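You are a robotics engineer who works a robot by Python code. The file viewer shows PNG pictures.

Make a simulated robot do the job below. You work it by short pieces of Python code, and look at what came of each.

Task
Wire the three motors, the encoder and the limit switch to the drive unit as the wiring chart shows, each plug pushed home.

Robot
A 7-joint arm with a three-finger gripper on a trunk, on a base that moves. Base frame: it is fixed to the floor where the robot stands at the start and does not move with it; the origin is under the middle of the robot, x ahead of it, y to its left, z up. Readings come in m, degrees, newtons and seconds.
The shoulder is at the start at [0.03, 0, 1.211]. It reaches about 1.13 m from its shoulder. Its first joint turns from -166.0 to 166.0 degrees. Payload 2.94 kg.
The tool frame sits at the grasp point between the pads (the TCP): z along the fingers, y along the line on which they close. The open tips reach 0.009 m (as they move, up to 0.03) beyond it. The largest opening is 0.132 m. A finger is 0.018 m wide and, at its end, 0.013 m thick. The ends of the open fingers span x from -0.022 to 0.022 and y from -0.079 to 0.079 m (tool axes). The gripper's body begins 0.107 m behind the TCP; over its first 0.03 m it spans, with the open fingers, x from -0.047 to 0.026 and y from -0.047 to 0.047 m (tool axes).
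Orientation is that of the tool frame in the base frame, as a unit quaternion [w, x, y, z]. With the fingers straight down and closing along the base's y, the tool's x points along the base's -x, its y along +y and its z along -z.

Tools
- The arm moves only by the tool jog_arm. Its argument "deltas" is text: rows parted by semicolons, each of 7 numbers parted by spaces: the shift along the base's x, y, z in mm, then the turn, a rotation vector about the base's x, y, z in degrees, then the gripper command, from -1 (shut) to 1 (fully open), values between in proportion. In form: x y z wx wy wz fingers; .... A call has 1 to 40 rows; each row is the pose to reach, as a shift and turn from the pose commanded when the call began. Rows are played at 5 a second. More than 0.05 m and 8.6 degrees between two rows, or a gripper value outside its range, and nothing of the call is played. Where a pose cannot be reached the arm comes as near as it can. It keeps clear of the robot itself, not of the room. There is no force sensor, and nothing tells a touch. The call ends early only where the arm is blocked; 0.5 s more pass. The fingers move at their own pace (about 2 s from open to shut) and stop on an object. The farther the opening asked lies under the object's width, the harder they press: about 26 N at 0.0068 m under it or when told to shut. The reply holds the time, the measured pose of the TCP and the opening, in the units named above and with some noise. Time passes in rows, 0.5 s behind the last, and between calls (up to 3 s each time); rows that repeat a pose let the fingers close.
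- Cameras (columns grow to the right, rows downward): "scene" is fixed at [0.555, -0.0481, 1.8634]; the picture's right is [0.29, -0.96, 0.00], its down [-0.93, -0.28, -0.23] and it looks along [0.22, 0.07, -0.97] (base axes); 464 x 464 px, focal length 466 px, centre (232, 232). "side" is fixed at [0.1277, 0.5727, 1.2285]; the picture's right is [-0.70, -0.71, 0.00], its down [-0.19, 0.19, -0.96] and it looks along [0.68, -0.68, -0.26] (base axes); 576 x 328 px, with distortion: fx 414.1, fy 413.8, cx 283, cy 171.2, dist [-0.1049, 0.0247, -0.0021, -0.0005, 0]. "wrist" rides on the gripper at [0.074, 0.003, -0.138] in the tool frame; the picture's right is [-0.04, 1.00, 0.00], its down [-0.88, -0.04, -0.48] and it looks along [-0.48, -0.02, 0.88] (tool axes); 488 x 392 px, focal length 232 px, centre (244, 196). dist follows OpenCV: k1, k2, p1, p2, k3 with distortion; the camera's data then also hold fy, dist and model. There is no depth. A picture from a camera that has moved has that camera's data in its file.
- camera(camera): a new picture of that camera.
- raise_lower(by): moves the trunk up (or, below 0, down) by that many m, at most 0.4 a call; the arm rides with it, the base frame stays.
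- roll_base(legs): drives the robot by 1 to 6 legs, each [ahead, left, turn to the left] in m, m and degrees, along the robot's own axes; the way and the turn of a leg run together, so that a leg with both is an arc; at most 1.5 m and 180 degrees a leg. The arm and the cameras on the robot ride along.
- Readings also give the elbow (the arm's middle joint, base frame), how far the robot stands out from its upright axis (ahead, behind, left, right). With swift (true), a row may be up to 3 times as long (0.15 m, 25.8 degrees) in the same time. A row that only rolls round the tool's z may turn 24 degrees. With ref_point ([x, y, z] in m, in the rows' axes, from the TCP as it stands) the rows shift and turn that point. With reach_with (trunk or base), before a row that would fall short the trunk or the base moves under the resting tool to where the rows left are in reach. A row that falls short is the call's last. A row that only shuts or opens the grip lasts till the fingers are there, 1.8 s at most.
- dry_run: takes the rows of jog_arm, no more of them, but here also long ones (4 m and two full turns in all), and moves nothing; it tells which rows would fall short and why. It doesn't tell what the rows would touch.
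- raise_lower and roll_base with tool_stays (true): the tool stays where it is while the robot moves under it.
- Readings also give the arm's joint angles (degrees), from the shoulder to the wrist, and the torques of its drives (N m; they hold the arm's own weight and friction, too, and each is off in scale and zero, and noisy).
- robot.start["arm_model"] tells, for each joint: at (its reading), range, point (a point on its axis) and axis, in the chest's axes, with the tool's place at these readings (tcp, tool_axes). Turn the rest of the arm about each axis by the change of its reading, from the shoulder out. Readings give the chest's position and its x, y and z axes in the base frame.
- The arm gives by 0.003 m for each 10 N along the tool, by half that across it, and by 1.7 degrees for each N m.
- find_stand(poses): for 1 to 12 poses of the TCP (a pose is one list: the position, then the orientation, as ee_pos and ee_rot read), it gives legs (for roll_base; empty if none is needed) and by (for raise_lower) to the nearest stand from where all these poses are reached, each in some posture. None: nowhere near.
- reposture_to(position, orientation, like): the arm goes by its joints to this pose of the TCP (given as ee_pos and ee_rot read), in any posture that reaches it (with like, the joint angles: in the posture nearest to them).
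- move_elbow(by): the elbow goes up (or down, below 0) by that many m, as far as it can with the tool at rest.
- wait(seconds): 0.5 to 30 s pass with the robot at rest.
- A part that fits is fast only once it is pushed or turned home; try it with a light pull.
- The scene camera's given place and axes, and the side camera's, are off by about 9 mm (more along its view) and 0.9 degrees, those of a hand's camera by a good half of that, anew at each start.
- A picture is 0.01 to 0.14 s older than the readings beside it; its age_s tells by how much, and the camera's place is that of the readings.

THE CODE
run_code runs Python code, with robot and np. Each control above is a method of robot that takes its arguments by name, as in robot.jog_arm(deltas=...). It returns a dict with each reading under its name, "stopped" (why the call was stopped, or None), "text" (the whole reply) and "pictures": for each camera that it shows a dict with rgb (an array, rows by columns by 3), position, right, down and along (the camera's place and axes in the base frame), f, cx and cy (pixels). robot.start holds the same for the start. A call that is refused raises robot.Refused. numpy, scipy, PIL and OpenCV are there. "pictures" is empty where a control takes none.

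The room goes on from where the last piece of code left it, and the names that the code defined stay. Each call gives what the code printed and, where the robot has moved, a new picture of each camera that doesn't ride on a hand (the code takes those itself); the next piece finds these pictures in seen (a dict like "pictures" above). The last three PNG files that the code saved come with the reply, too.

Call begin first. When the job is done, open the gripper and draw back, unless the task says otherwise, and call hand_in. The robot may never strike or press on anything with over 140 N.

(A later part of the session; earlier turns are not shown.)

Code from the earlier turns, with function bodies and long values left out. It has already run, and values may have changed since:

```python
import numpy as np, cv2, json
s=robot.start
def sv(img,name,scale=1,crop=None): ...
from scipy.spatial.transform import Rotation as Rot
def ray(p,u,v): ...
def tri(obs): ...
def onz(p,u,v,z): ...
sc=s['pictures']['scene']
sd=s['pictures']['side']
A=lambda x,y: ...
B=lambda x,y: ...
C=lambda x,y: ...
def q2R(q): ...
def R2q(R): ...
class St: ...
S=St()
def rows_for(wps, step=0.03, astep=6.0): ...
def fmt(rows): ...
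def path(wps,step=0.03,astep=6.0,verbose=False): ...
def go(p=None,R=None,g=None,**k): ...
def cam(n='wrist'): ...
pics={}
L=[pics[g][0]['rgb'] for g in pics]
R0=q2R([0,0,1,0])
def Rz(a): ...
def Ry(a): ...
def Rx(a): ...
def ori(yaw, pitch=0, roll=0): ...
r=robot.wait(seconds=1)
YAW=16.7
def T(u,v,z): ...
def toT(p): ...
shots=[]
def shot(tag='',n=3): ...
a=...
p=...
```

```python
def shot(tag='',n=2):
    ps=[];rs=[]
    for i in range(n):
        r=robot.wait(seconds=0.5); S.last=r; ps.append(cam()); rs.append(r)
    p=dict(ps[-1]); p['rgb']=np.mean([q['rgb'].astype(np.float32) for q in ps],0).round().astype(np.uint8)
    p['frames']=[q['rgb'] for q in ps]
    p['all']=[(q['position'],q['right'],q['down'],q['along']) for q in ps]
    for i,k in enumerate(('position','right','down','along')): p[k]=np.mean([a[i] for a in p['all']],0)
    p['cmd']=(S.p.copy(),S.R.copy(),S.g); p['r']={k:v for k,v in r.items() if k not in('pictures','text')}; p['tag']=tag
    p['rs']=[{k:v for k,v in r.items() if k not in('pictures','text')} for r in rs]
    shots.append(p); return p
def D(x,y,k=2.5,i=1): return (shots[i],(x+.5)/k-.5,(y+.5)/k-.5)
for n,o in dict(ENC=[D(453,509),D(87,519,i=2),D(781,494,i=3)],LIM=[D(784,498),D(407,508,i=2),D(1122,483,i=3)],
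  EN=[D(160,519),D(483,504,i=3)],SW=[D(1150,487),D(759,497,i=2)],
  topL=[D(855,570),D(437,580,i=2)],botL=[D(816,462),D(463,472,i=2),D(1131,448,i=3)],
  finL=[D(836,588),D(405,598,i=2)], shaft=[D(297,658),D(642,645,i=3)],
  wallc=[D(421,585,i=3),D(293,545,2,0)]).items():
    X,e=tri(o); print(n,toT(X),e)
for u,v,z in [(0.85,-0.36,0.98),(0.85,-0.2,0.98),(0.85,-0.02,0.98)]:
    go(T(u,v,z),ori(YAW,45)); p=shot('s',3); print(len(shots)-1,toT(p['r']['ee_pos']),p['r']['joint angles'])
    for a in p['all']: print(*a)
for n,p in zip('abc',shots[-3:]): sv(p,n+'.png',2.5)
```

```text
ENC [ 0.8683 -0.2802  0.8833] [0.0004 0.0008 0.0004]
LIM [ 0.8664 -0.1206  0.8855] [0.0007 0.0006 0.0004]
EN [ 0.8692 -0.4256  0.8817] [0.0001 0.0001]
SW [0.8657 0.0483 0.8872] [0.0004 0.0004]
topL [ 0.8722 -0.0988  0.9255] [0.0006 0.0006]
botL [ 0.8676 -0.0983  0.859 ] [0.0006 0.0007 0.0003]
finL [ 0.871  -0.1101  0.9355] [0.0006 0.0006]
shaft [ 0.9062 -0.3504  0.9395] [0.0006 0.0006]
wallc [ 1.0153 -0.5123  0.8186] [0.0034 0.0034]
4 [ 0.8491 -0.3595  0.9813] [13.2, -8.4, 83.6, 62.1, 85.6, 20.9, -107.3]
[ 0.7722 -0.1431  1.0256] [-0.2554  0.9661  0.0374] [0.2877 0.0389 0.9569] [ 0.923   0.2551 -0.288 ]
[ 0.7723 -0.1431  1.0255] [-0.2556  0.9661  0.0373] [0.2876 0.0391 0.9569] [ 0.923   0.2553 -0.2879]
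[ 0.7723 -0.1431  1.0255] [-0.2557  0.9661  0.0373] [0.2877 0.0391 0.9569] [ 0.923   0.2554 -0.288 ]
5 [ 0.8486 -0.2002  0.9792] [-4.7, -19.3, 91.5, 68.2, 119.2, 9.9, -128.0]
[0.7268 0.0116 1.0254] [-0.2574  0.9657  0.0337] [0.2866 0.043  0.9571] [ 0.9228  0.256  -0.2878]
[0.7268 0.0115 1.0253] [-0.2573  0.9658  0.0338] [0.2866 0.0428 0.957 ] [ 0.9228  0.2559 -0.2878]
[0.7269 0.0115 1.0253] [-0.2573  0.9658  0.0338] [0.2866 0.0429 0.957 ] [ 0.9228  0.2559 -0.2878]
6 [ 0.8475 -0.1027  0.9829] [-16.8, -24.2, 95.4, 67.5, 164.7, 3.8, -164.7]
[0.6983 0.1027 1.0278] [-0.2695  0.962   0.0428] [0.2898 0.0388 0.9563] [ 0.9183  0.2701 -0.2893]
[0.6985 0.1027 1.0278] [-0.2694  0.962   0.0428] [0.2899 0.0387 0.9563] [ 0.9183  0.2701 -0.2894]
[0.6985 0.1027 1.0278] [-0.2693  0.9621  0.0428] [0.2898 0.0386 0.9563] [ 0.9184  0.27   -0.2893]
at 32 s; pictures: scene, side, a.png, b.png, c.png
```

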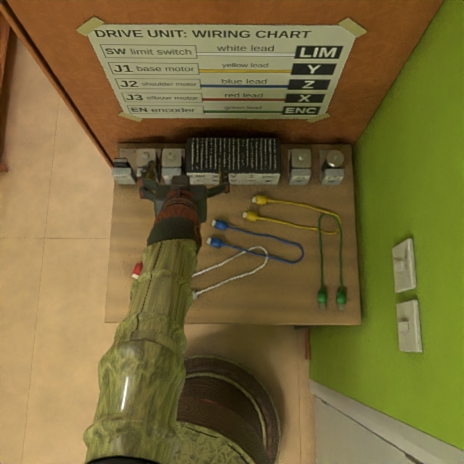

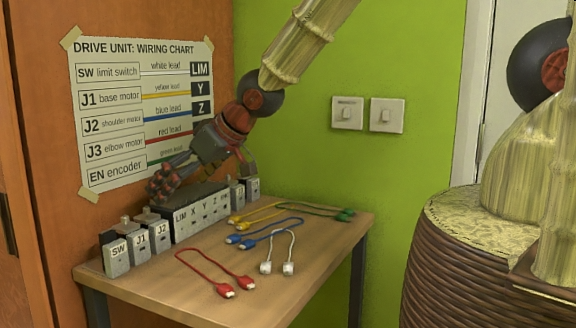

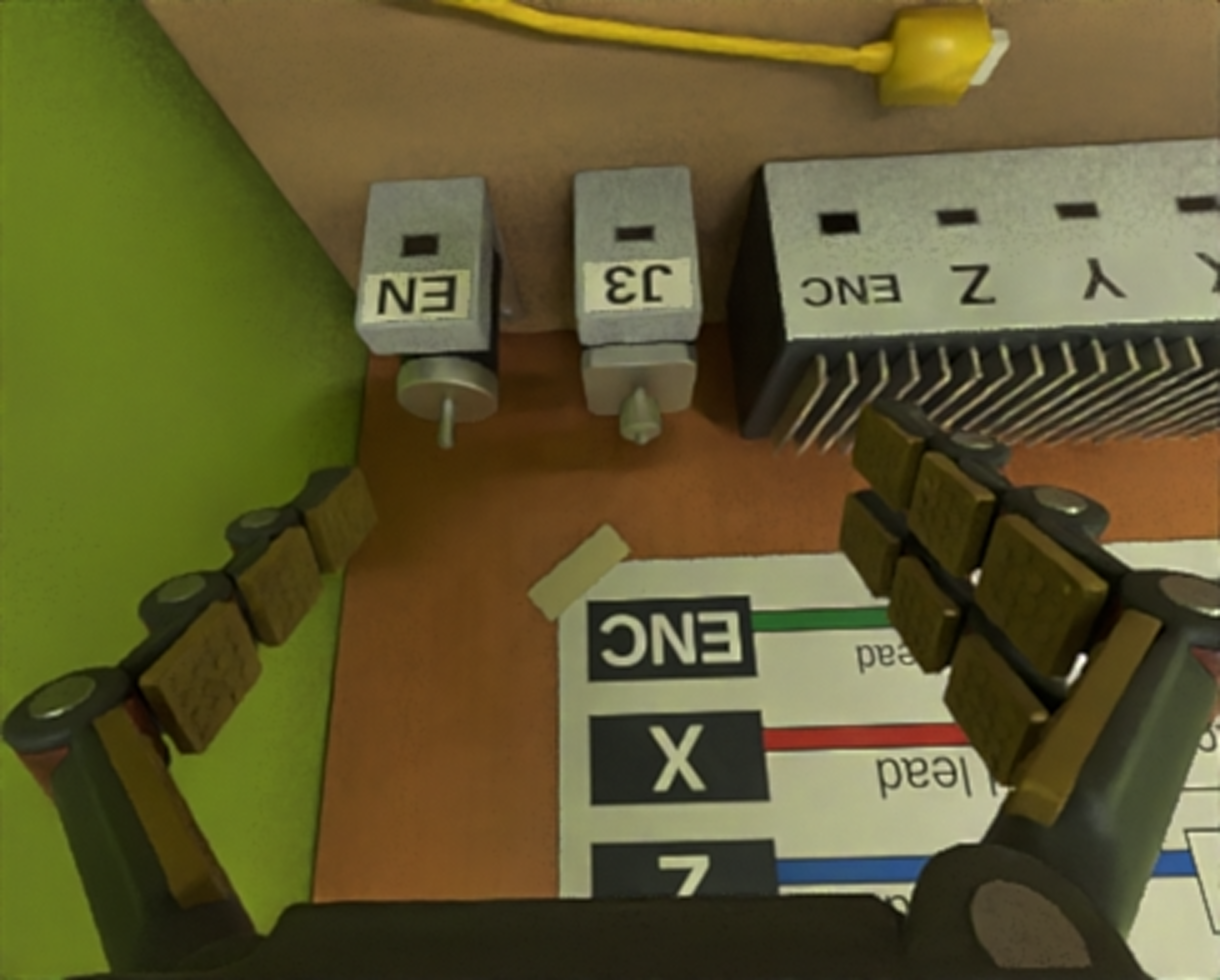

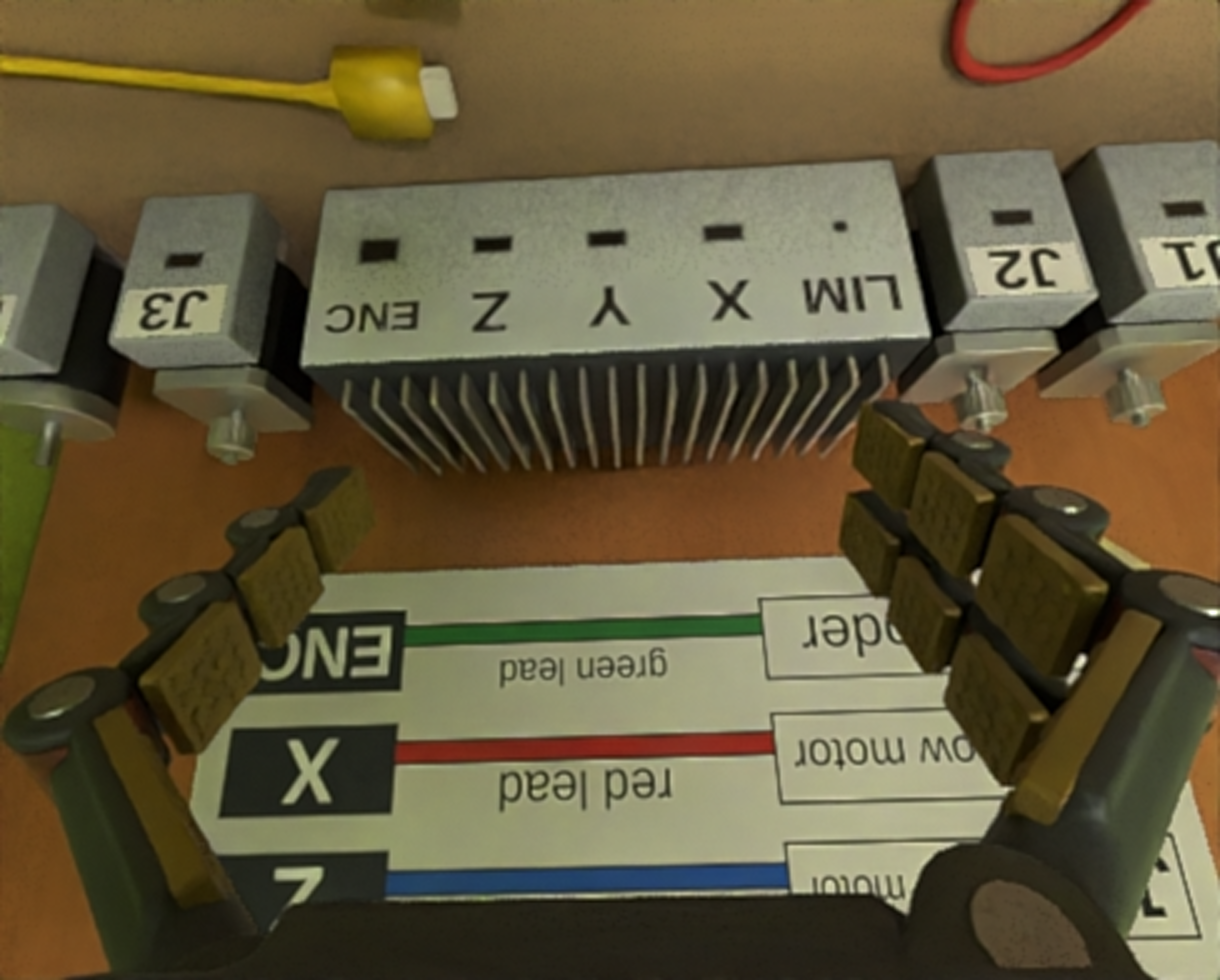

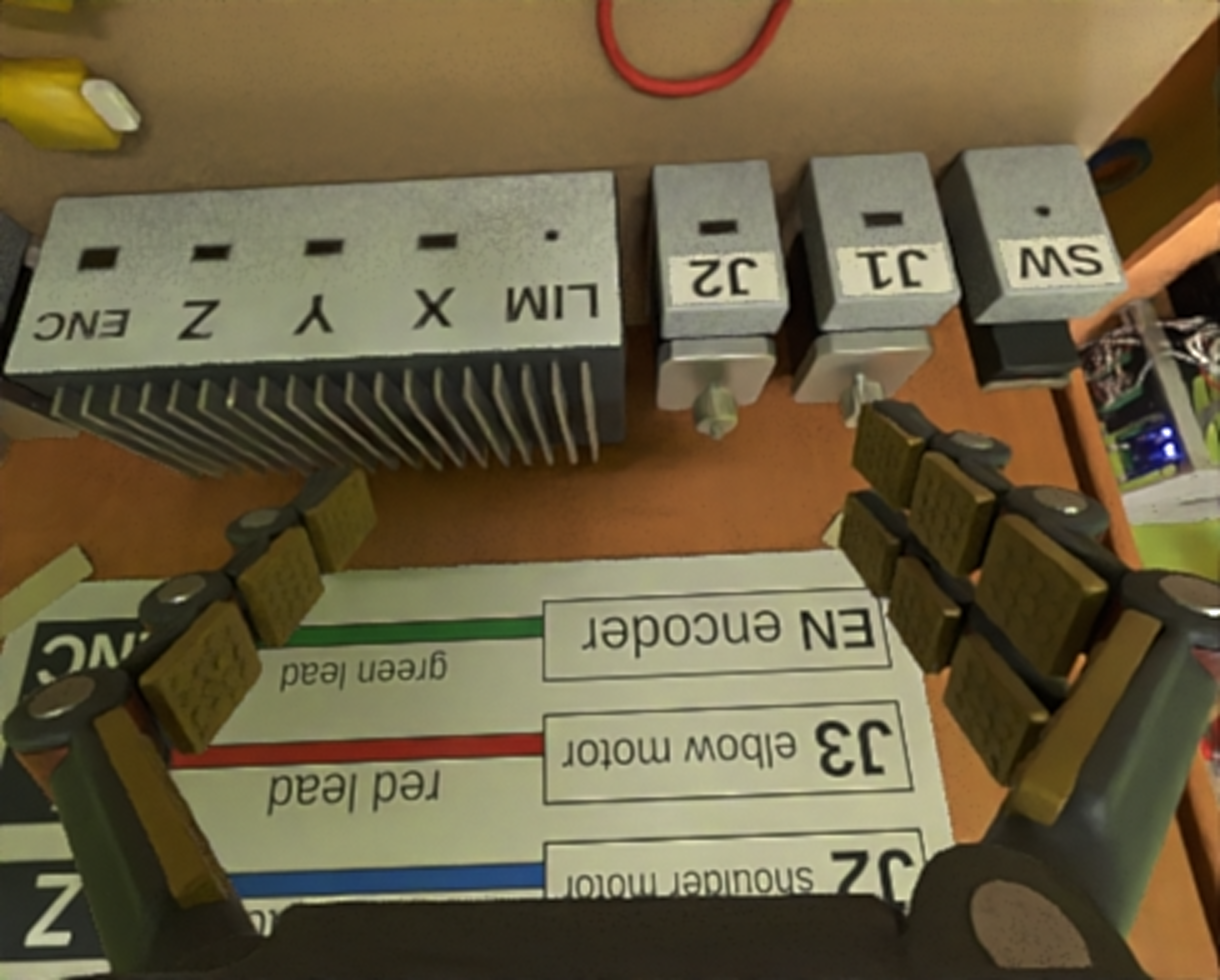

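```python
def sync(r=None):
    r=r or robot.wait(seconds=0.5)
    S.p=np.array(r['ee_pos']);S.R=q2R(r['ee_rot']);S.last=r
def perr(r=None):
    r=r or S.last
    return toT(np.array(r['ee_pos'])-S.p)*1000, toT(np.degrees(Rot.from_matrix(q2R(r['ee_rot'])@S.R.T).as_rotvec()))
def path(wps,step=0.03,astep=6.0,verbose=False,tol=8):
    rows=rows_for(wps,step,astep)
    while rows:
        k=min(40,len(rows))
        while k>1 and np.degrees(np.linalg.norm(Rot.from_matrix(rows[k-1][1]@S.R.T).as_rotvec()))>150: k-=1
        ch,rows=rows[:k],rows[k:]
        r=robot.jog_arm(deltas=fmt(ch)); S.last=r
        S.p,S.R,S.g=ch[-1]
        if verbose: print(r['text'])
        e,a=perr(r)
        if r['stopped'] or np.linalg.norm(e)>tol or np.linalg.norm(a)>5 or 'short' in r['text']:
            print('STOPPED/SHORT',e,a,r['text']); sync(r); raise RuntimeError('stopped')
    return r
r=robot.jog_arm(deltas='0 0 0 0 0 0 1'); print(r['text']); print(toT(r['ee_pos']))
sync(r)
print(robot.dry_run(deltas=fmt(rows_for([(T(0.78,-0.22,1.05),ori(YAW,45),1),(T(0.75,-0.22,1.05),ori(YAW,0),1)])))['text'])
```

```text
time_s: 32.4
ee_pos: [0.8413, 0.1452, 0.983]
ee_rot: [0.376, -0.137, 0.914, 0.063]
gripper_width: 0.1317
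joint angles: [-16.8, -24.2, 95.4, 67.5, 164.7, 3.8, -164.7]
joint torques: [-0.02, -19.65, -24.45, -10.56, 0.11, 1.3, -0.11]
elbow: [0.367, -0.0015, 1.4591]
joints allow a turn about the tool's z of: [330.0, -20.0]
trunk travel left (down, up): [-0.288, 0.252]
robot x, y, heading: [0.2094, -0.0425, -0.0]
stands out: [0.667, 0.291, 0.276, 0.27]
chest position: [0.2155, -0.0385, 1.2207]
chest axes: [[1.0, -0.0012, -0.0033], [0.0012, 1.0, -0.0018], [0.0033, 0.0018, 1.0]]
[ 0.8475 -0.1027  0.983 ]
every row is in reach
at 32 s; pictures: scene, side
```

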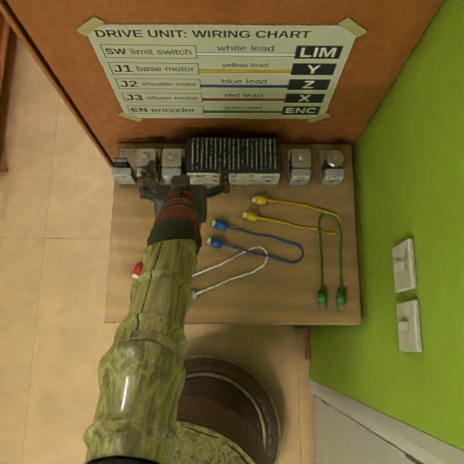

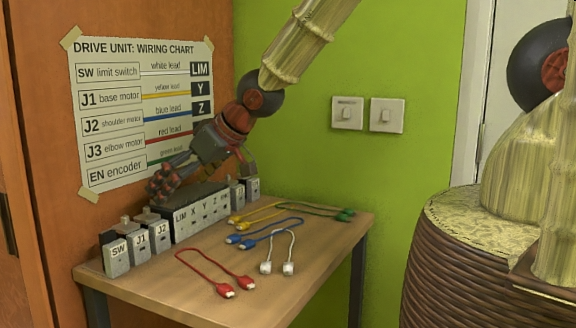

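```python
r=path([(T(0.78,-0.22,1.05),ori(YAW,45),1),(T(0.75,-0.22,1.05),ori(YAW,0),1)]); print(r['text'])
p=shot('c'); print(perr())
for (u,v,z,yw,pt) in [(0.80,-0.2,0.96,0,0),(0.78,-0.2,0.98,35,0),(0.78,-0.2,0.98,-35,0),(0.79,-0.34,0.97,0,0),(0.80,-0.02,0.96,0,0),(0.77,-0.06,0.99,40,0)]:
    go(T(u,v,z),ori(YAW+yw,pt)); p=shot('c'); print(len(shots)-1,*perr(),p['r']['joint angles'],p['r']['chest position'])
def mosaic(L,name,cols=2,scale=1.5):
    L=[(x['rgb'] if isinstance(x,dict) else x) for x in L]
    while len(L)%cols: L.append(np.zeros_like(L[0]))
    sv(np.vstack([np.hstack(L[i:i+cols]) for i in range(0,len(L),cols)]),name,scale)
mosaic(shots[-6:],'a.png',3,1.2)
```

```text
time_s: 36.2
ee_pos: [0.7836, 0.0051, 1.0491]
ee_rot: [-0.001, -0.145, 0.989, 0.0]
gripper_width: 0.1317
joint angles: [-4.8, 29.5, -5.3, 115.5, 0.0, 40.2, -12.0]
joint torques: [0.0, -29.98, -17.84, -8.7, 0.11, -0.12, -0.24]
elbow: [0.4793, -0.0188, 1.6103]
joints allow a turn about the tool's z of: [180.0, -160.0]
trunk travel left (down, up): [-0.288, 0.252]
robot x, y, heading: [0.2094, -0.0425, -0.0]
stands out: [0.629, 0.291, 0.275, 0.27]
chest position: [0.2169, -0.0389, 1.227]
chest axes: [[1.0, -0.0012, -0.0053], [0.0012, 1.0, -0.0014], [0.0053, 0.0014, 1.0]]
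(array([ 2.1972, -0.0322, -0.5   ]), array([ 0.1134, -0.0166, -0.0183]))
8 [ 0.5869 -0.7231 -1.2   ] [ 0.1134 -0.0166 -0.0183] [-7.6, 40.5, -2.2, 107.3, 0.1, 34.2, -9.3] [0.2182, -0.0389, 1.2276]
9 [ 1.7847 -1.4508 -0.3   ] [-0.0182  0.1131  0.0983] [-7.3, 36.5, -1.3, 110.0, -0.1, 34.7, -44.4] [0.2179, -0.039, 1.2276]
10 [ 0.0032 -1.1251 -1.2   ] [0.0499 0.1031 0.1285] [-7.3, 35.4, 0.7, 109.2, 0.1, 34.6, 25.2] [0.2179, -0.039, 1.2276]
11 [ 1.9359 -0.2208  0.8   ] [0.1467 0.2101 0.2085] [5.4, 40.5, 0.4, 100.5, 0.0, 38.5, -22.3] [0.2179, -0.0397, 1.2261]
12 [ 2.0547 -0.441   0.3   ] [0.1467 0.2101 0.2085] [-25.2, 36.7, 4.9, 103.5, 0.1, 34.8, 8.3] [0.2157, -0.0365, 1.2264]
13 [ 0.9536  0.9686 -1.9   ] [-0.0463  0.2245  0.0179] [-21.7, 30.3, 6.1, 108.8, 0.1, 34.6, -35.1] [0.2172, -0.0372, 1.2278]
at 57 s; pictures: scene, side, a.png
```

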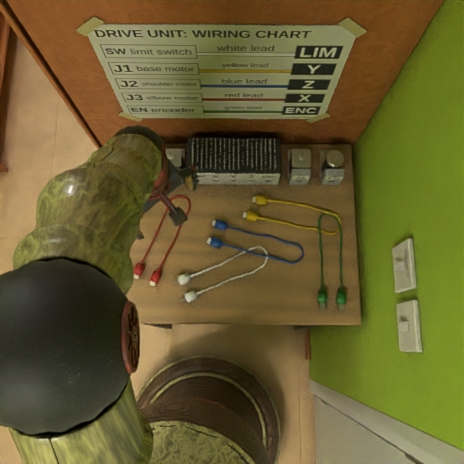

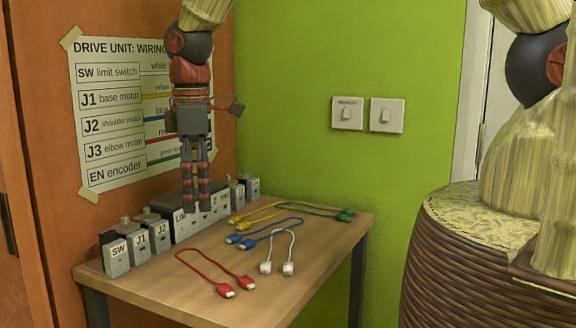

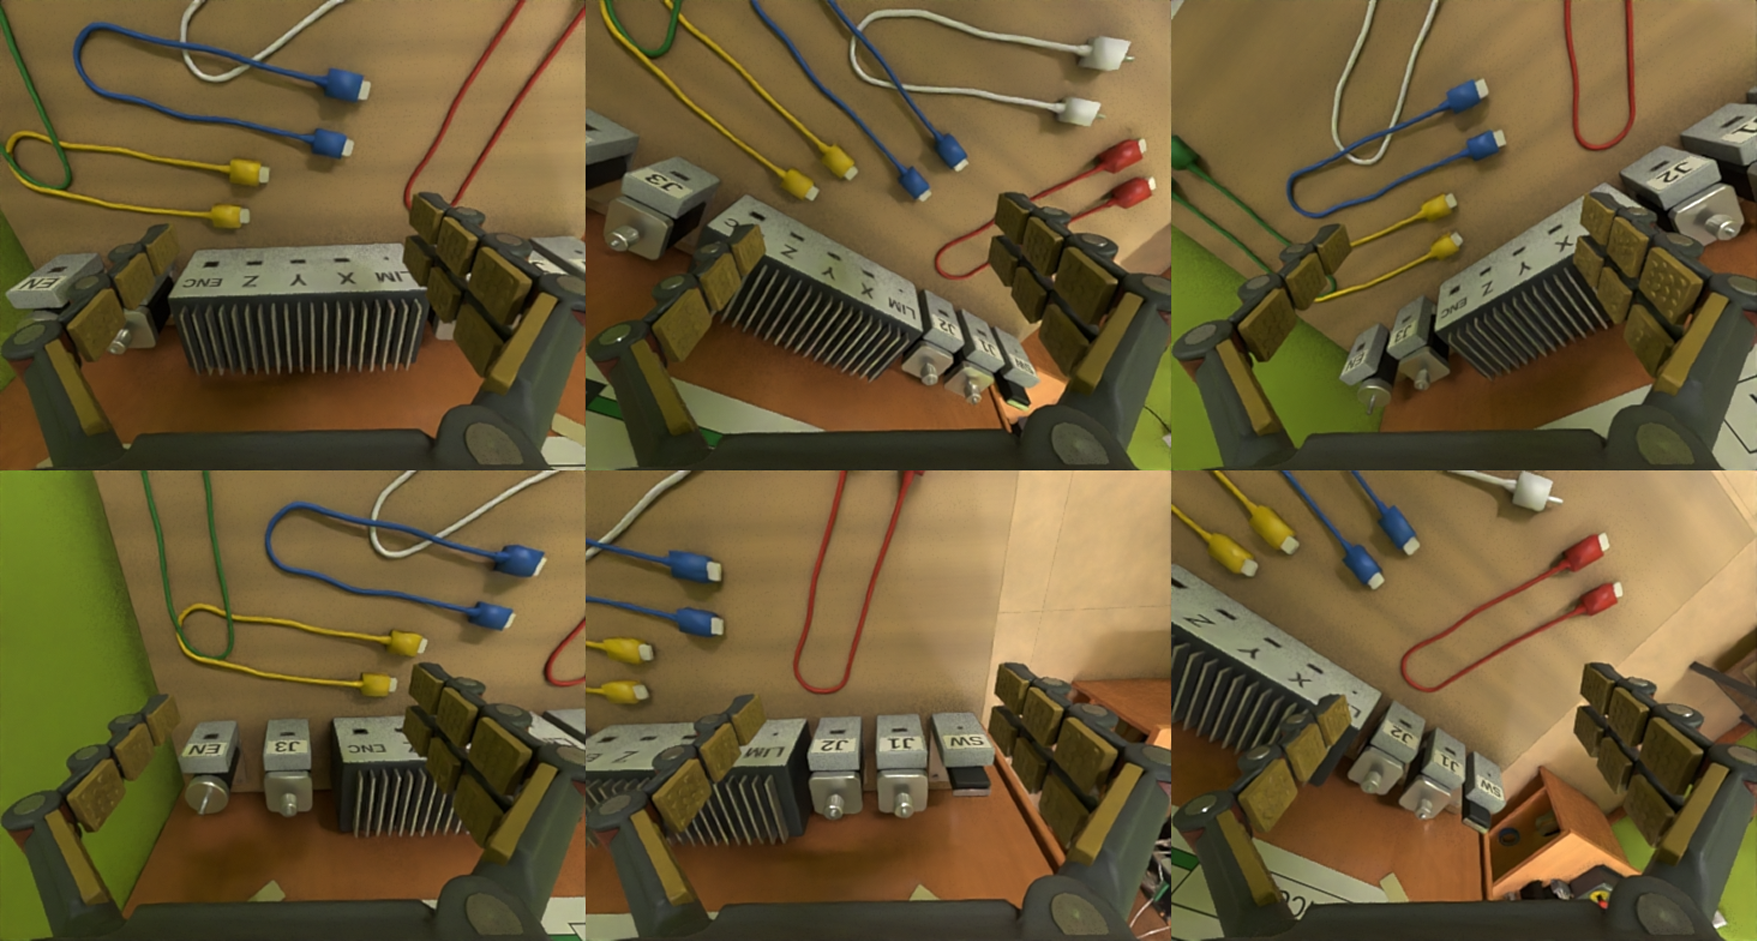

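```python
from scipy.optimize import least_squares
from scipy import ndimage as ndi
RT=Rz(-YAW)
def orth(M):
    U,_,Vt=np.linalg.svd(M); return U@Vt
def camT(p): return RT@np.array(p['position']), RT@orth(np.stack([p['right'],p['down'],p['along']],1))
# nominal hand-eye
ts=[];Rs=[]
for p in shots:
    c,Rc=camT(p); Rt=RT@q2R(p['r']['ee_rot']); ts.append(Rt.T@(c-toT(p['r']['ee_pos']))); Rs.append(Rt.T@Rc)
HEt=np.mean(ts,0); HER=orth(np.mean(Rs,0)); print(HEt,np.std(ts,0)); print(HER)
CAL=np.zeros(6)
def camC(p,cal=None):
    cal=CAL if cal is None else cal
    c,Rc=camT(p); return c+Rc@cal[:3], Rc@Rot.from_rotvec(cal[3:6]).as_matrix()
F=231.9;CX=243.5;CY=195.5
def prj(c,Rc,X):
    x=(np.atleast_2d(X)-c)@Rc
    return np.stack([CX+F*x[:,0]/x[:,2],CY+F*x[:,1]/x[:,2]],1)
SK=dict(EN=[.8692,-.4256,.8817],J3=[.869,-.353,.8825],ENC=[.8683,-.2802,.8833],Z=[.8678,-.2403,.884],Y=[.8674,-.2004,.8845],X=[.867,-.1605,.885],LIM=[.8664,-.1206,.8855],J2=[.866,-.062,.886],J1=[.866,-.006,.8865],SW=[.8657,.0483,.8872])
SK={k:np.array(v) for k,v in SK.items()}
SZ={k:((.012,.009) if k in('EN','ENC') else (.004,.004) if k in('LIM','SW') else (.013,.006)) for k in SK}
def rect(p,cen,hw=.016,hh=.016,res=.0002,cam_=None,img=None):
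    c,Rc=cam_ or camC(p)
    vs=np.arange(hw,-hw-1e-9,-res); zs=np.arange(hh,-hh-1e-9,-res)
    V,Z=np.meshgrid(vs,zs); X=np.stack([np.zeros_like(V),V,Z],-1)+cen
    uv=prj(c,Rc,X.reshape(-1,3)).reshape(V.shape+(2,)).astype(np.float32)
    im=cv2.remap((p['rgb'] if img is None else img).astype(np.float32),uv[...,0],uv[...,1],cv2.INTER_CUBIC,borderValue=0)
    return im,X,uv
def detect(p,k,search=.006):
    im,X,uv=rect(p,SK[k]); g=im.mean(2); w_,h_=SZ[k]; res=.0002
    if (uv<1).any() or (uv[...,0]>486).any() or (uv[...,1]>390).any(): return None,im
    a=(int(h_/res)|1,int(w_/res)|1); b=(a[0]+24,a[1]+24)
    inn=ndi.uniform_filter(g,a); out=(ndi.uniform_filter(g,b)*b[0]*b[1]-inn*a[0]*a[1])/(b[0]*b[1]-a[0]*a[1])
    sc_=out-inn; n=int(search/res); c0=g.shape[0]//2
    sub=sc_[c0-n:c0+n+1,c0-n:c0+n+1]; i,j=np.unravel_index(sub.argmax(),sub.shape); i+=c0-n;j+=c0-n
    hi,hj=a[0]//2+11,a[1]//2+11
    if i-hi<0 or j-hj<0 or i+hi>=g.shape[0] or j+hj>=g.shape[1]: return None,im
    win=g[i-hi:i+hi+1,j-hj:j+hj+1]; col=im[i-hi:i+hi+1,j-hj:j+hj+1]
    ring=np.concatenate([win[0],win[-1],win[:,0],win[:,-1]]); bg=np.median(ring)
    rc=np.concatenate([col[0],col[-1],col[:,0],col[:,-1]]).mean(0)
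    if ring.std()>0.13*bg or rc[2]<0.65*rc[0] or win.min()>0.75*bg: return None,im
    lo=np.percentile(g[i-a[0]//3:i+a[0]//3+1,j-a[1]//3:j+a[1]//3+1],60)
    wt=np.clip(((bg-win)/(bg-lo)-0.3)/0.4,0,1)
    lab,nl=ndi.label(wt>0); wt=wt*(lab==lab[hi,hj])
    if wt.sum()<10: return None,im
    Xc=(X[i-hi:i+hi+1,j-hj:j+hj+1]*wt[...,None]).sum((0,1))/wt.sum()
    im=im.copy(); ci=c0-(Xc-SK[k])[2]/res; cj=c0-(Xc-SK[k])[1]/res
    cv2.drawMarker(im,(int(round(cj)),int(round(ci))),(255,0,0),0,12)
    return prj(*camC(p),Xc)[0],im
def detect_all(idx):
    obs=[];rows=[]
    for i in idx:
        row=[]
        for k in list(SK)[::-1]:
            uv,im=detect(shots[i],k); row.append(np.clip(im,0,255).astype(np.uint8))
            if uv is not None: obs.append((i,k,uv))
        rows.append(np.hstack(row))
    sv(np.vstack(rows),'a.png',0.7)
    return obs
obs=detect_all(range(len(shots))); print(len(obs))
```

```text
[ 0.074   0.0019 -0.1376] [0.001  0.0007 0.0006]
[[-0.0434 -0.8791 -0.4746]
 [ 0.9991 -0.0381 -0.0209]
 [ 0.0003 -0.475   0.88  ]]
87
at 57 s; pictures: a.png
```

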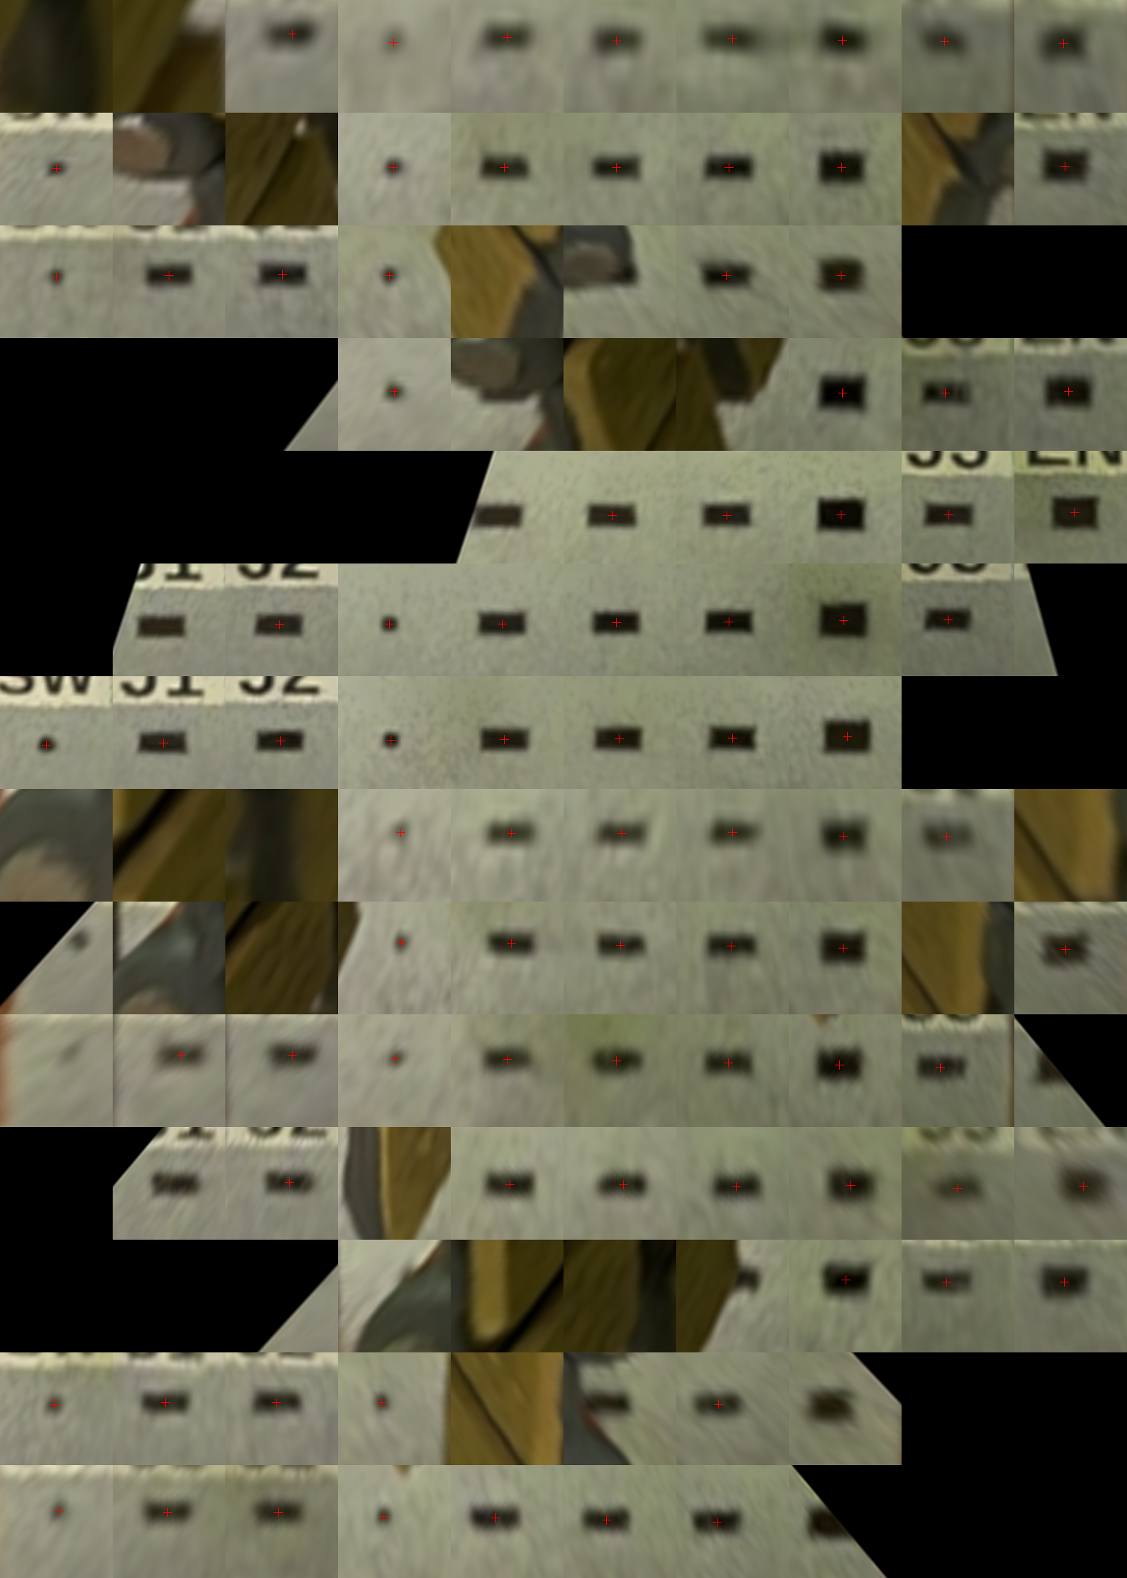

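```python
keys=list(SK)
def BA(obs,mode,sp=.0005,sr=.001,verbose=True):
    idx=sorted({o[0] for o in obs})
    base={}
    for i in idx:
        p=shots[i]; c,Rc=camT(p)
        if mode=='ee': c=toT(np.mean([r['ee_pos'] for r in p.get('rs',[p['r']])],0))+Rc@HER.T@HEt
        if mode=='cmd':
            Rt=RT@p['cmd'][1]; c=toT(p['cmd'][0])+Rt@HEt; Rc=Rt@HER
        base[i]=(c,Rc)
    def f(x):
        cal=x[:6];P=x[6:36].reshape(10,3);d=x[36:].reshape(-1,6);res=[]
        cams={}
        for n,i in enumerate(idx):
            c,Rc=base[i]; cams[i]=(c+Rc@cal[:3]+d[n,:3],Rot.from_rotvec(d[n,3:]).as_matrix()@Rc@Rot.from_rotvec(cal[3:]).as_matrix())
        for i,k,uv in obs: res+=list((prj(*cams[i],P[keys.index(k)])[0]-uv)/0.15)
        res+=list((d[:,:3]/sp).ravel())+list((d[:,3:]/sr).ravel())+list(cal[:3]/.005)+list(cal[3:]/.01)
        return np.array(res)
    x0=np.concatenate([np.zeros(6),np.array([SK[k] for k in keys]).ravel(),np.zeros(6*len(idx))])
    o=least_squares(f,x0,x_scale=1e-3,loss='soft_l1',f_scale=2)
    cov=np.linalg.inv(o.jac.T@o.jac); sdv=np.sqrt(np.diag(cov))
    print(mode,'cost',o.cost,'px rms',0.15*np.std(o.fun[:2*len(obs)]),'cal',o.x[:3]*1000,np.degrees(o.x[3:6]),'sd',sdv[:3]*1000,np.degrees(sdv[3:6]))
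    if verbose:
        for k,P in zip(keys,o.x[6:36].reshape(10,3)): print(k,P)
        d=o.x[36:].reshape(-1,6); print(np.hstack([d[:,:3]*1000,np.degrees(d[:,3:])]).round(2))
    return o
o1=BA(obs,'cam'); o2=BA(obs,'ee'); o3=BA([o for o in obs if o[0]!=6],'cmd',verbose=False)
print([ (np.array(r['ee_pos'])) for r in shots[5]['rs']])
```

```text
cam cost 56.2012005134252 px rms 0.0973472874011196 cal [ 2.9878 -2.6111  2.3879] [ 0.4426 -0.3393 -0.1492] sd [0.6268 0.5201 0.5197] [0.0812 0.0529 0.0691]
EN [ 0.8667 -0.4234  0.8792]
J3 [ 0.8669 -0.3485  0.8789]
ENC [ 0.8667 -0.2785  0.8792]
Z [ 0.8669 -0.2386  0.8791]
Y [ 0.8665 -0.1986  0.8794]
X [ 0.8669 -0.1586  0.879 ]
LIM [ 0.8665 -0.1185  0.8791]
J2 [ 0.8666 -0.0606  0.8792]
J1 [ 0.8665 -0.0038  0.8794]
SW [0.8662 0.0511 0.8795]
[[ 0.01  0.34  0.05  0.02 -0.    0.05]
 [-0.17 -0.3   0.45 -0.03 -0.01 -0.05]
 [-0.36  0.5  -0.87  0.03  0.05  0.01]
 [ 0.5  -0.2   0.12 -0.02 -0.03 -0.01]
 [ 0.6   0.23  0.2  -0.03 -0.03  0.05]
 [-0.53 -0.89 -0.46  0.03  0.03 -0.06]
 [ 0.18 -0.62 -0.12  0.02 -0.   -0.06]
 [ 0.09  0.67  0.36  0.07 -0.02  0.  ]
 [-0.53  0.3  -0.31  0.02  0.03  0.04]
 [ 0.32  0.65 -0.26  0.01 -0.01  0.01]
 [ 0.55 -0.08  0.08 -0.03 -0.03  0.02]
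 [-0.8  -0.25 -0.36 -0.02  0.05 -0.01]
 [ 0.12 -0.66  0.24  0.02 -0.01 -0.06]
 [-0.08  0.15  0.84 -0.03 -0.02  0.07]]
ee cost 51.68073901404671 px rms 0.09853046525456882 cal [ 3.2194 -2.5251  2.1207] [ 0.4771 -0.2995 -0.2157] sd [0.6568 0.5076 0.5077] [0.0815 0.0519 0.0676]
EN [ 0.866  -0.4222  0.8803]
J3 [ 0.8663 -0.3477  0.8798]
ENC [ 0.8661 -0.278   0.8799]
Z [ 0.8663 -0.2382  0.8797]
Y [ 0.866  -0.1983  0.8799]
X [ 0.8663 -0.1584  0.8794]
LIM [ 0.866  -0.1183  0.8794]
J2 [ 0.8661 -0.0603  0.8794]
J1 [ 0.8659 -0.0034  0.8795]
SW [0.8656 0.0516 0.8796]
[[ 0.01  0.04 -0.19 -0.01  0.01  0.03]
 [ 0.27  0.06  0.62 -0.02 -0.04 -0.03]
 [-0.51 -0.06  0.07 -0.02  0.02 -0.02]
 [-0.68  0.55  0.    0.02  0.03  0.04]
 [ 0.15 -0.47 -0.52 -0.06  0.01  0.03]
 [-0.07 -0.42  0.52  0.03 -0.02 -0.04]
 [ 0.37  0.06 -0.34  0.04  0.   -0.03]
 [-0.47  0.29  0.44  0.04  0.01 -0.01]
 [ 0.52 -0.24 -0.21 -0.   -0.02  0.02]
 [ 0.7   0.43 -0.7   0.01 -0.01 -0.  ]
 [ 0.56  0.07  0.31 -0.04 -0.04  0.02]
 [-0.16 -0.08 -0.11 -0.01  0.01 -0.01]
 [-0.32 -0.35 -0.39  0.04  0.03 -0.06]
 [-0.34  0.13  0.51 -0.02  0.    0.06]]
cmd cost 83.00820831827315 px rms 0.10494817746541425 cal [2.5139 0.0652 0.505 ] [ 0.4001 -0.357  -0.0005] sd [0.6679 0.5862 0.6007] [0.0857 0.0685 0.0847]
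[array([0.8702, 0.0522, 0.9792]), array([0.8702, 0.0521, 0.9792]), array([0.8703, 0.0521, 0.9792])]
at 57 s; pictures: none, as the robot has not moved
```

```python
def camT0(p): return RT@np.array(p['position']), RT@orth(np.stack([p['right'],p['down'],p['along']],1))
def camT(p):
    c,Rc=camT0(p)
    c2=toT(np.mean([r['ee_pos'] for r in p.get('rs',[p['r']])],0))+Rc@HER.T@HEt
    return (c+c2)/2,Rc
o=BA(obs,'avg',sp=.0004,sr=.0005)
CAL=o.x[:6].copy()
for k,P in zip(keys,o.x[6:36].reshape(10,3)): SK[k]=P.copy()
def rayC(p,u,v,cm=None):
    c,Rc=cm or camC(p); d=Rc@np.array([(u-CX)/F,(v-CY)/F,1]); return c,d/np.linalg.norm(d)
def triC(obs):
    A_=np.zeros((3,3));b=np.zeros(3);L=[]
    for p,u,v in obs:
        o,d=rayC(p,u,v);M=np.eye(3)-np.outer(d,d);A_+=M;b+=M@o;L.append((o,M))
    X=np.linalg.solve(A_,b)
    return X,np.array([np.linalg.norm(M@(X-o)) for o,M in L])*1000
def onzC(p,u,v,z):
    o,d=rayC(p,u,v);return o+d*(z-o[2])/d[2]
for n,o in dict(botL=[D(816,462),D(463,472,i=2),D(1131,448,i=3),D(891,159,i=5),D(613,171,i=6)],
  finL=[D(836,588),D(405,598,i=2),D(884,358,i=5),D(585,363,i=6)],
  redloop=[D(487,423,i=2),D(675,91,i=6)],
  ytip=[D(514,416),D(440,92,i=5),D(130,426,i=2)],
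  btip=[D(725,290),D(268,305,i=2)],btip2=[D(766,176),D(245,194,i=2)],
  ).items(): print(n,*triC(o))
n0=len(shots)
for (u,v,z,yw) in [(0.66,-0.10,0.93,0),(0.65,-0.05,0.93,90),(0.76,-0.17,0.94,80),(0.65,-0.36,0.93,0)]:
    go(T(u,v,z),ori(YAW+yw,0)); p=shot('p'); print(len(shots)-1,*perr(),p['r']['joint angles'])
mosaic(shots[n0:],'a.png',2,2)
```

```text
avg cost 58.90077296380129 px rms 0.10544849379224998 cal [ 3.2078 -2.5029  2.252 ] [ 0.4659 -0.3319 -0.1981] sd [0.5284 0.4117 0.389 ] [0.0598 0.0373 0.0528]
EN [ 0.8664 -0.4228  0.8798]
J3 [ 0.8667 -0.3481  0.8795]
ENC [ 0.8664 -0.2782  0.8797]
Z [ 0.8666 -0.2383  0.8795]
Y [ 0.8663 -0.1984  0.8798]
X [ 0.8667 -0.1585  0.8792]
LIM [ 0.8663 -0.1184  0.8793]
J2 [ 0.8664 -0.0604  0.8792]
J1 [ 0.8663 -0.0035  0.8793]
SW [0.8659 0.0515 0.8794]
[[ 0.03  0.29 -0.04  0.01  0.    0.02]
 [ 0.12 -0.28  0.58 -0.01 -0.01 -0.02]
 [-0.59  0.25 -0.43  0.    0.02 -0.  ]
 [-0.05  0.2   0.09  0.   -0.    0.  ]
 [ 0.35 -0.11 -0.08 -0.02 -0.    0.02]
 [-0.26 -0.69 -0.01  0.01  0.   -0.02]
 [ 0.24 -0.29 -0.23  0.02  0.   -0.02]
 [-0.1   0.64  0.33  0.02 -0.   -0.  ]
 [ 0.02  0.07 -0.3   0.    0.    0.01]
 [ 0.56  0.53 -0.44  0.01 -0.    0.  ]
 [ 0.63 -0.06  0.3  -0.02 -0.01  0.01]
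 [-0.52 -0.22 -0.22 -0.    0.01 -0.01]
 [-0.21 -0.46 -0.04  0.01  0.   -0.03]
 [-0.17  0.14  0.67 -0.01 -0.    0.03]]
botL [ 0.8671 -0.0959  0.8522] [0.4667 1.1989 0.5275 0.8704 0.6361]
finL [ 0.8717 -0.108   0.9282] [1.0054 1.5847 0.8495 1.0243]
redloop [ 0.8326 -0.0764  0.8585] [0.4685 0.4685]
ytip [ 0.8269 -0.2445  0.8593] [0.2717 0.2495 0.3491]
btip [ 0.7704 -0.153   0.8597] [0.3521 0.3521]
btip2 [ 0.7298 -0.1429  0.86  ] [0.0287 0.0287]
14 [-0.1835 -0.9636 -0.5   ] [0.0333 0.2268 0.0951] [-17.5, 24.7, 14.1, 122.7, 0.4, 18.4, 0.2]
15 [ 1.0434 -0.5148 -0.4   ] [-0.2973  0.2075 -0.1876] [-24.5, 23.4, 16.0, 122.2, -0.5, 18.5, -81.6]
16 [ 0.6842 -0.1679 -0.2   ] [-0.0227  0.2553  0.1948] [-10.2, 31.8, 12.1, 106.8, 0.0, 29.1, -86.8]
17 [ 1.5949 -0.1321  0.2   ] [ 0.1134 -0.0166  0.0951] [13.8, 28.0, 16.2, 112.1, 0.4, 23.5, -31.0]
at 72 s; pictures: scene, side, a.png
```

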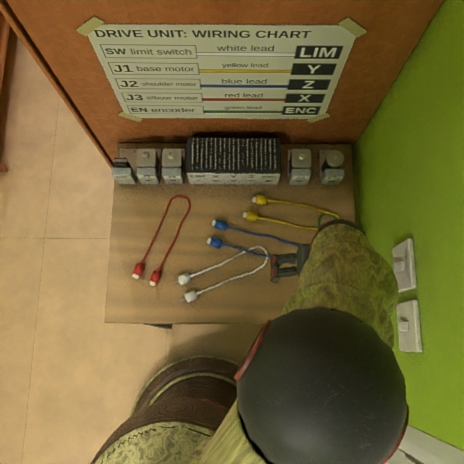

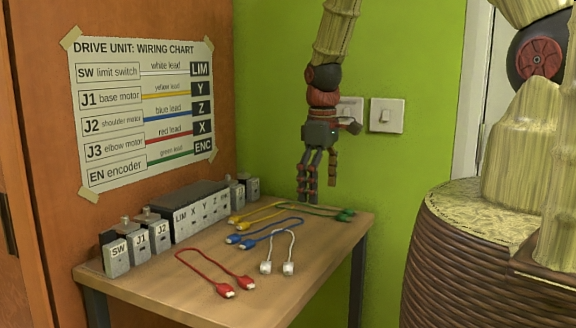

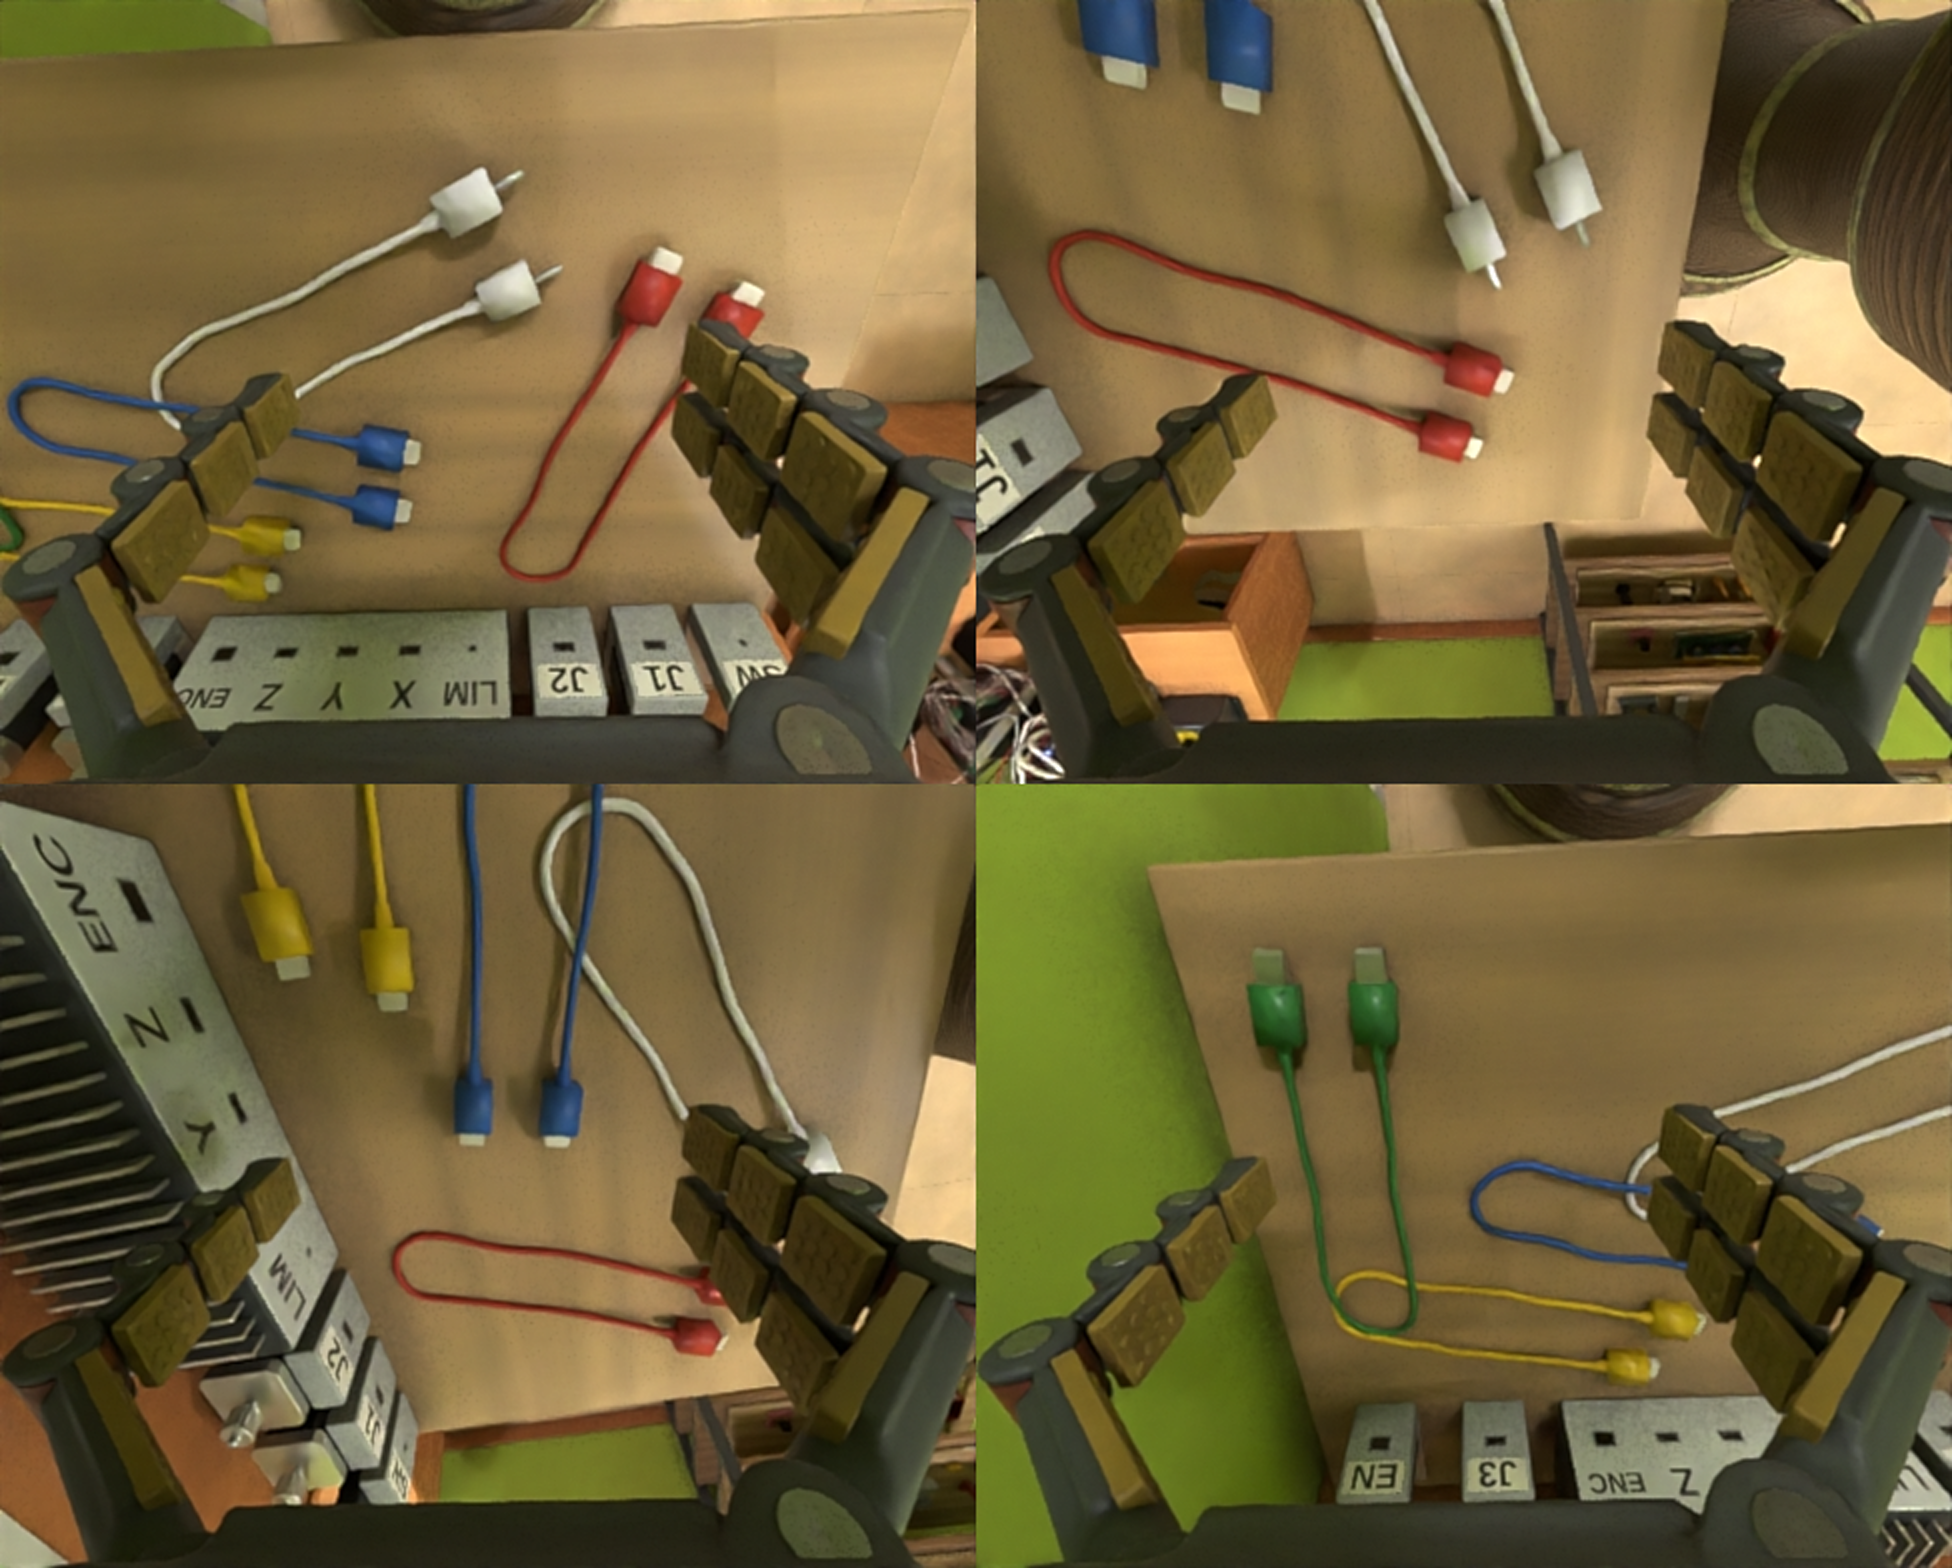

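```python
def topv(p,cen,yaw=0,hw=.03,hh=.03,res=.0002,grid=True,cm=None):
    # up = direction yaw (deg, in T frame), left = left
    c,Rc=cm or camC(p)
    a=np.arange(hh,-hh-1e-9,-res); b=np.arange(hw,-hw-1e-9,-res)
    Bq,Aq=np.meshgrid(b,a); X=np.stack([Aq,Bq,np.zeros_like(Aq)],-1)@Rz(yaw).T+np.array(cen)
    uv=prj(c,Rc,X.reshape(-1,3)).reshape(Aq.shape+(2,)).astype(np.float32)
    im=cv2.remap(p['rgb'],uv[...,0],uv[...,1],cv2.INTER_CUBIC,borderValue=0)
    if grid:
        im=im.copy(); st=int(round(.005/res)); ci,cj=int(round(hh/res)),int(round(hw/res))
        for i in range(ci%st,im.shape[0],st):
            for j in range(cj%st,im.shape[1],st):
                cv2.circle(im,(j,i),2 if (i,j)==(ci,cj) else 1,(0,255,255) if (i==ci or j==cj) else (0,0,0),-1)
    return im
def M(x,y):
    i=14+(x>=976)+2*(y>=784); return (shots[i],((x%976)+.5)/2-.5,((y%784)+.5)/2-.5)
for n,o in dict(w1tip=[M(523,173),M(1586,244)],w2tip=[M(562,268),M(1498,288)],w1rear=[M(431,224),M(1549,150)],w2rear=[M(476,307),M(1458,200)],
  r1tip=[M(668,260),M(1505,378)],r2tip=[M(749,294),M(1475,447)],b1=[M(413,452),M(1241,98),M(557,1140)],b2=[M(403,511),M(1125,73),M(472,1139)],
  y1=[M(292,540),M(393,1001)],y2=[M(272,582),M(293,967)],corner=[M(968,8),M(1640,517)],corner2=[M(1147,866),D(184,164,2,0)],
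  g1=[M(1269,966),D(240,211,2,0)],g2=[M(1369,965),D(288,209,2,0)],
  botR=[M(214,618),M(1563,1401),D(329,190,i=5),D(766,163,i=4)]).items(): print(n,*triC(o))
L=[]
for i,uv,yw in [(14,(466,202),112),(14,(508,290),112),(14,(650,293),157),(15,(1475-976,368),157),(17,(1277-976,1015-784),180),(17,(1374-976,1015-784),180),(16,(387,960-784),80),(16,(278,924-784),85),(8,(345/1.2*2,85/1.2*2),75),(8,(330/1.2*2,143/1.2*2),75)]:
    c=onzC(shots[i],uv[0]/2,uv[1]/2,.859); print(c); L.append(topv(shots[i],c,yw,.02,.03,.0001))
mosaic(L,'a.png',5,1)
```

```text
w1tip [ 0.5945 -0.0841  0.8532] [1.3166 1.3166]
w2tip [ 0.6336 -0.0669  0.8552] [1.2049 1.2049]
w1rear [ 0.6127 -0.1226  0.8577] [0.4521 0.4521]
w2rear [ 0.6497 -0.1056  0.8571] [0.6942 0.6942]
r1tip [ 0.6309 -0.0219  0.8583] [1.7366 1.7366]
r2tip [0.6468 0.0158 0.8611] [0.9338 0.9338]
b1 [ 0.7297 -0.1446  0.8569] [1.326  1.2548 0.2875]
b2 [ 0.7712 -0.1546  0.857 ] [0.7431 1.0909 0.408 ]
y1 [ 0.7914 -0.225   0.8568] [0.9671 0.9671]
y2 [ 0.8293 -0.2474  0.8555] [0.6446 0.6446]
corner [0.5466 0.0812 0.8469] [0.0461 0.0461]
corner2 [ 0.548  -0.483   0.8404] [0.5363 0.5363]
g1 [ 0.5853 -0.4342  0.863 ] [0.3147 0.3147]
g2 [ 0.5864 -0.3951  0.8598] [0.7342 0.7342]
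botR [ 0.8679 -0.2992  0.8518] [0.5583 1.0157 0.6992 0.9966]
[ 0.6049 -0.1066  0.859 ]
[ 0.6423 -0.0899  0.859 ]
[ 0.6461 -0.0262  0.859 ]
[ 0.6447 -0.0299  0.859 ]
[ 0.605  -0.4367  0.859 ]
[ 0.6067 -0.3955  0.859 ]
[ 0.7876 -0.2418  0.859 ]
[ 0.8269 -0.2638  0.859 ]
[ 0.7263 -0.1582  0.859 ]
[ 0.7673 -0.1685  0.859 ]
at 72 s; pictures: none, as the robot has not moved
```

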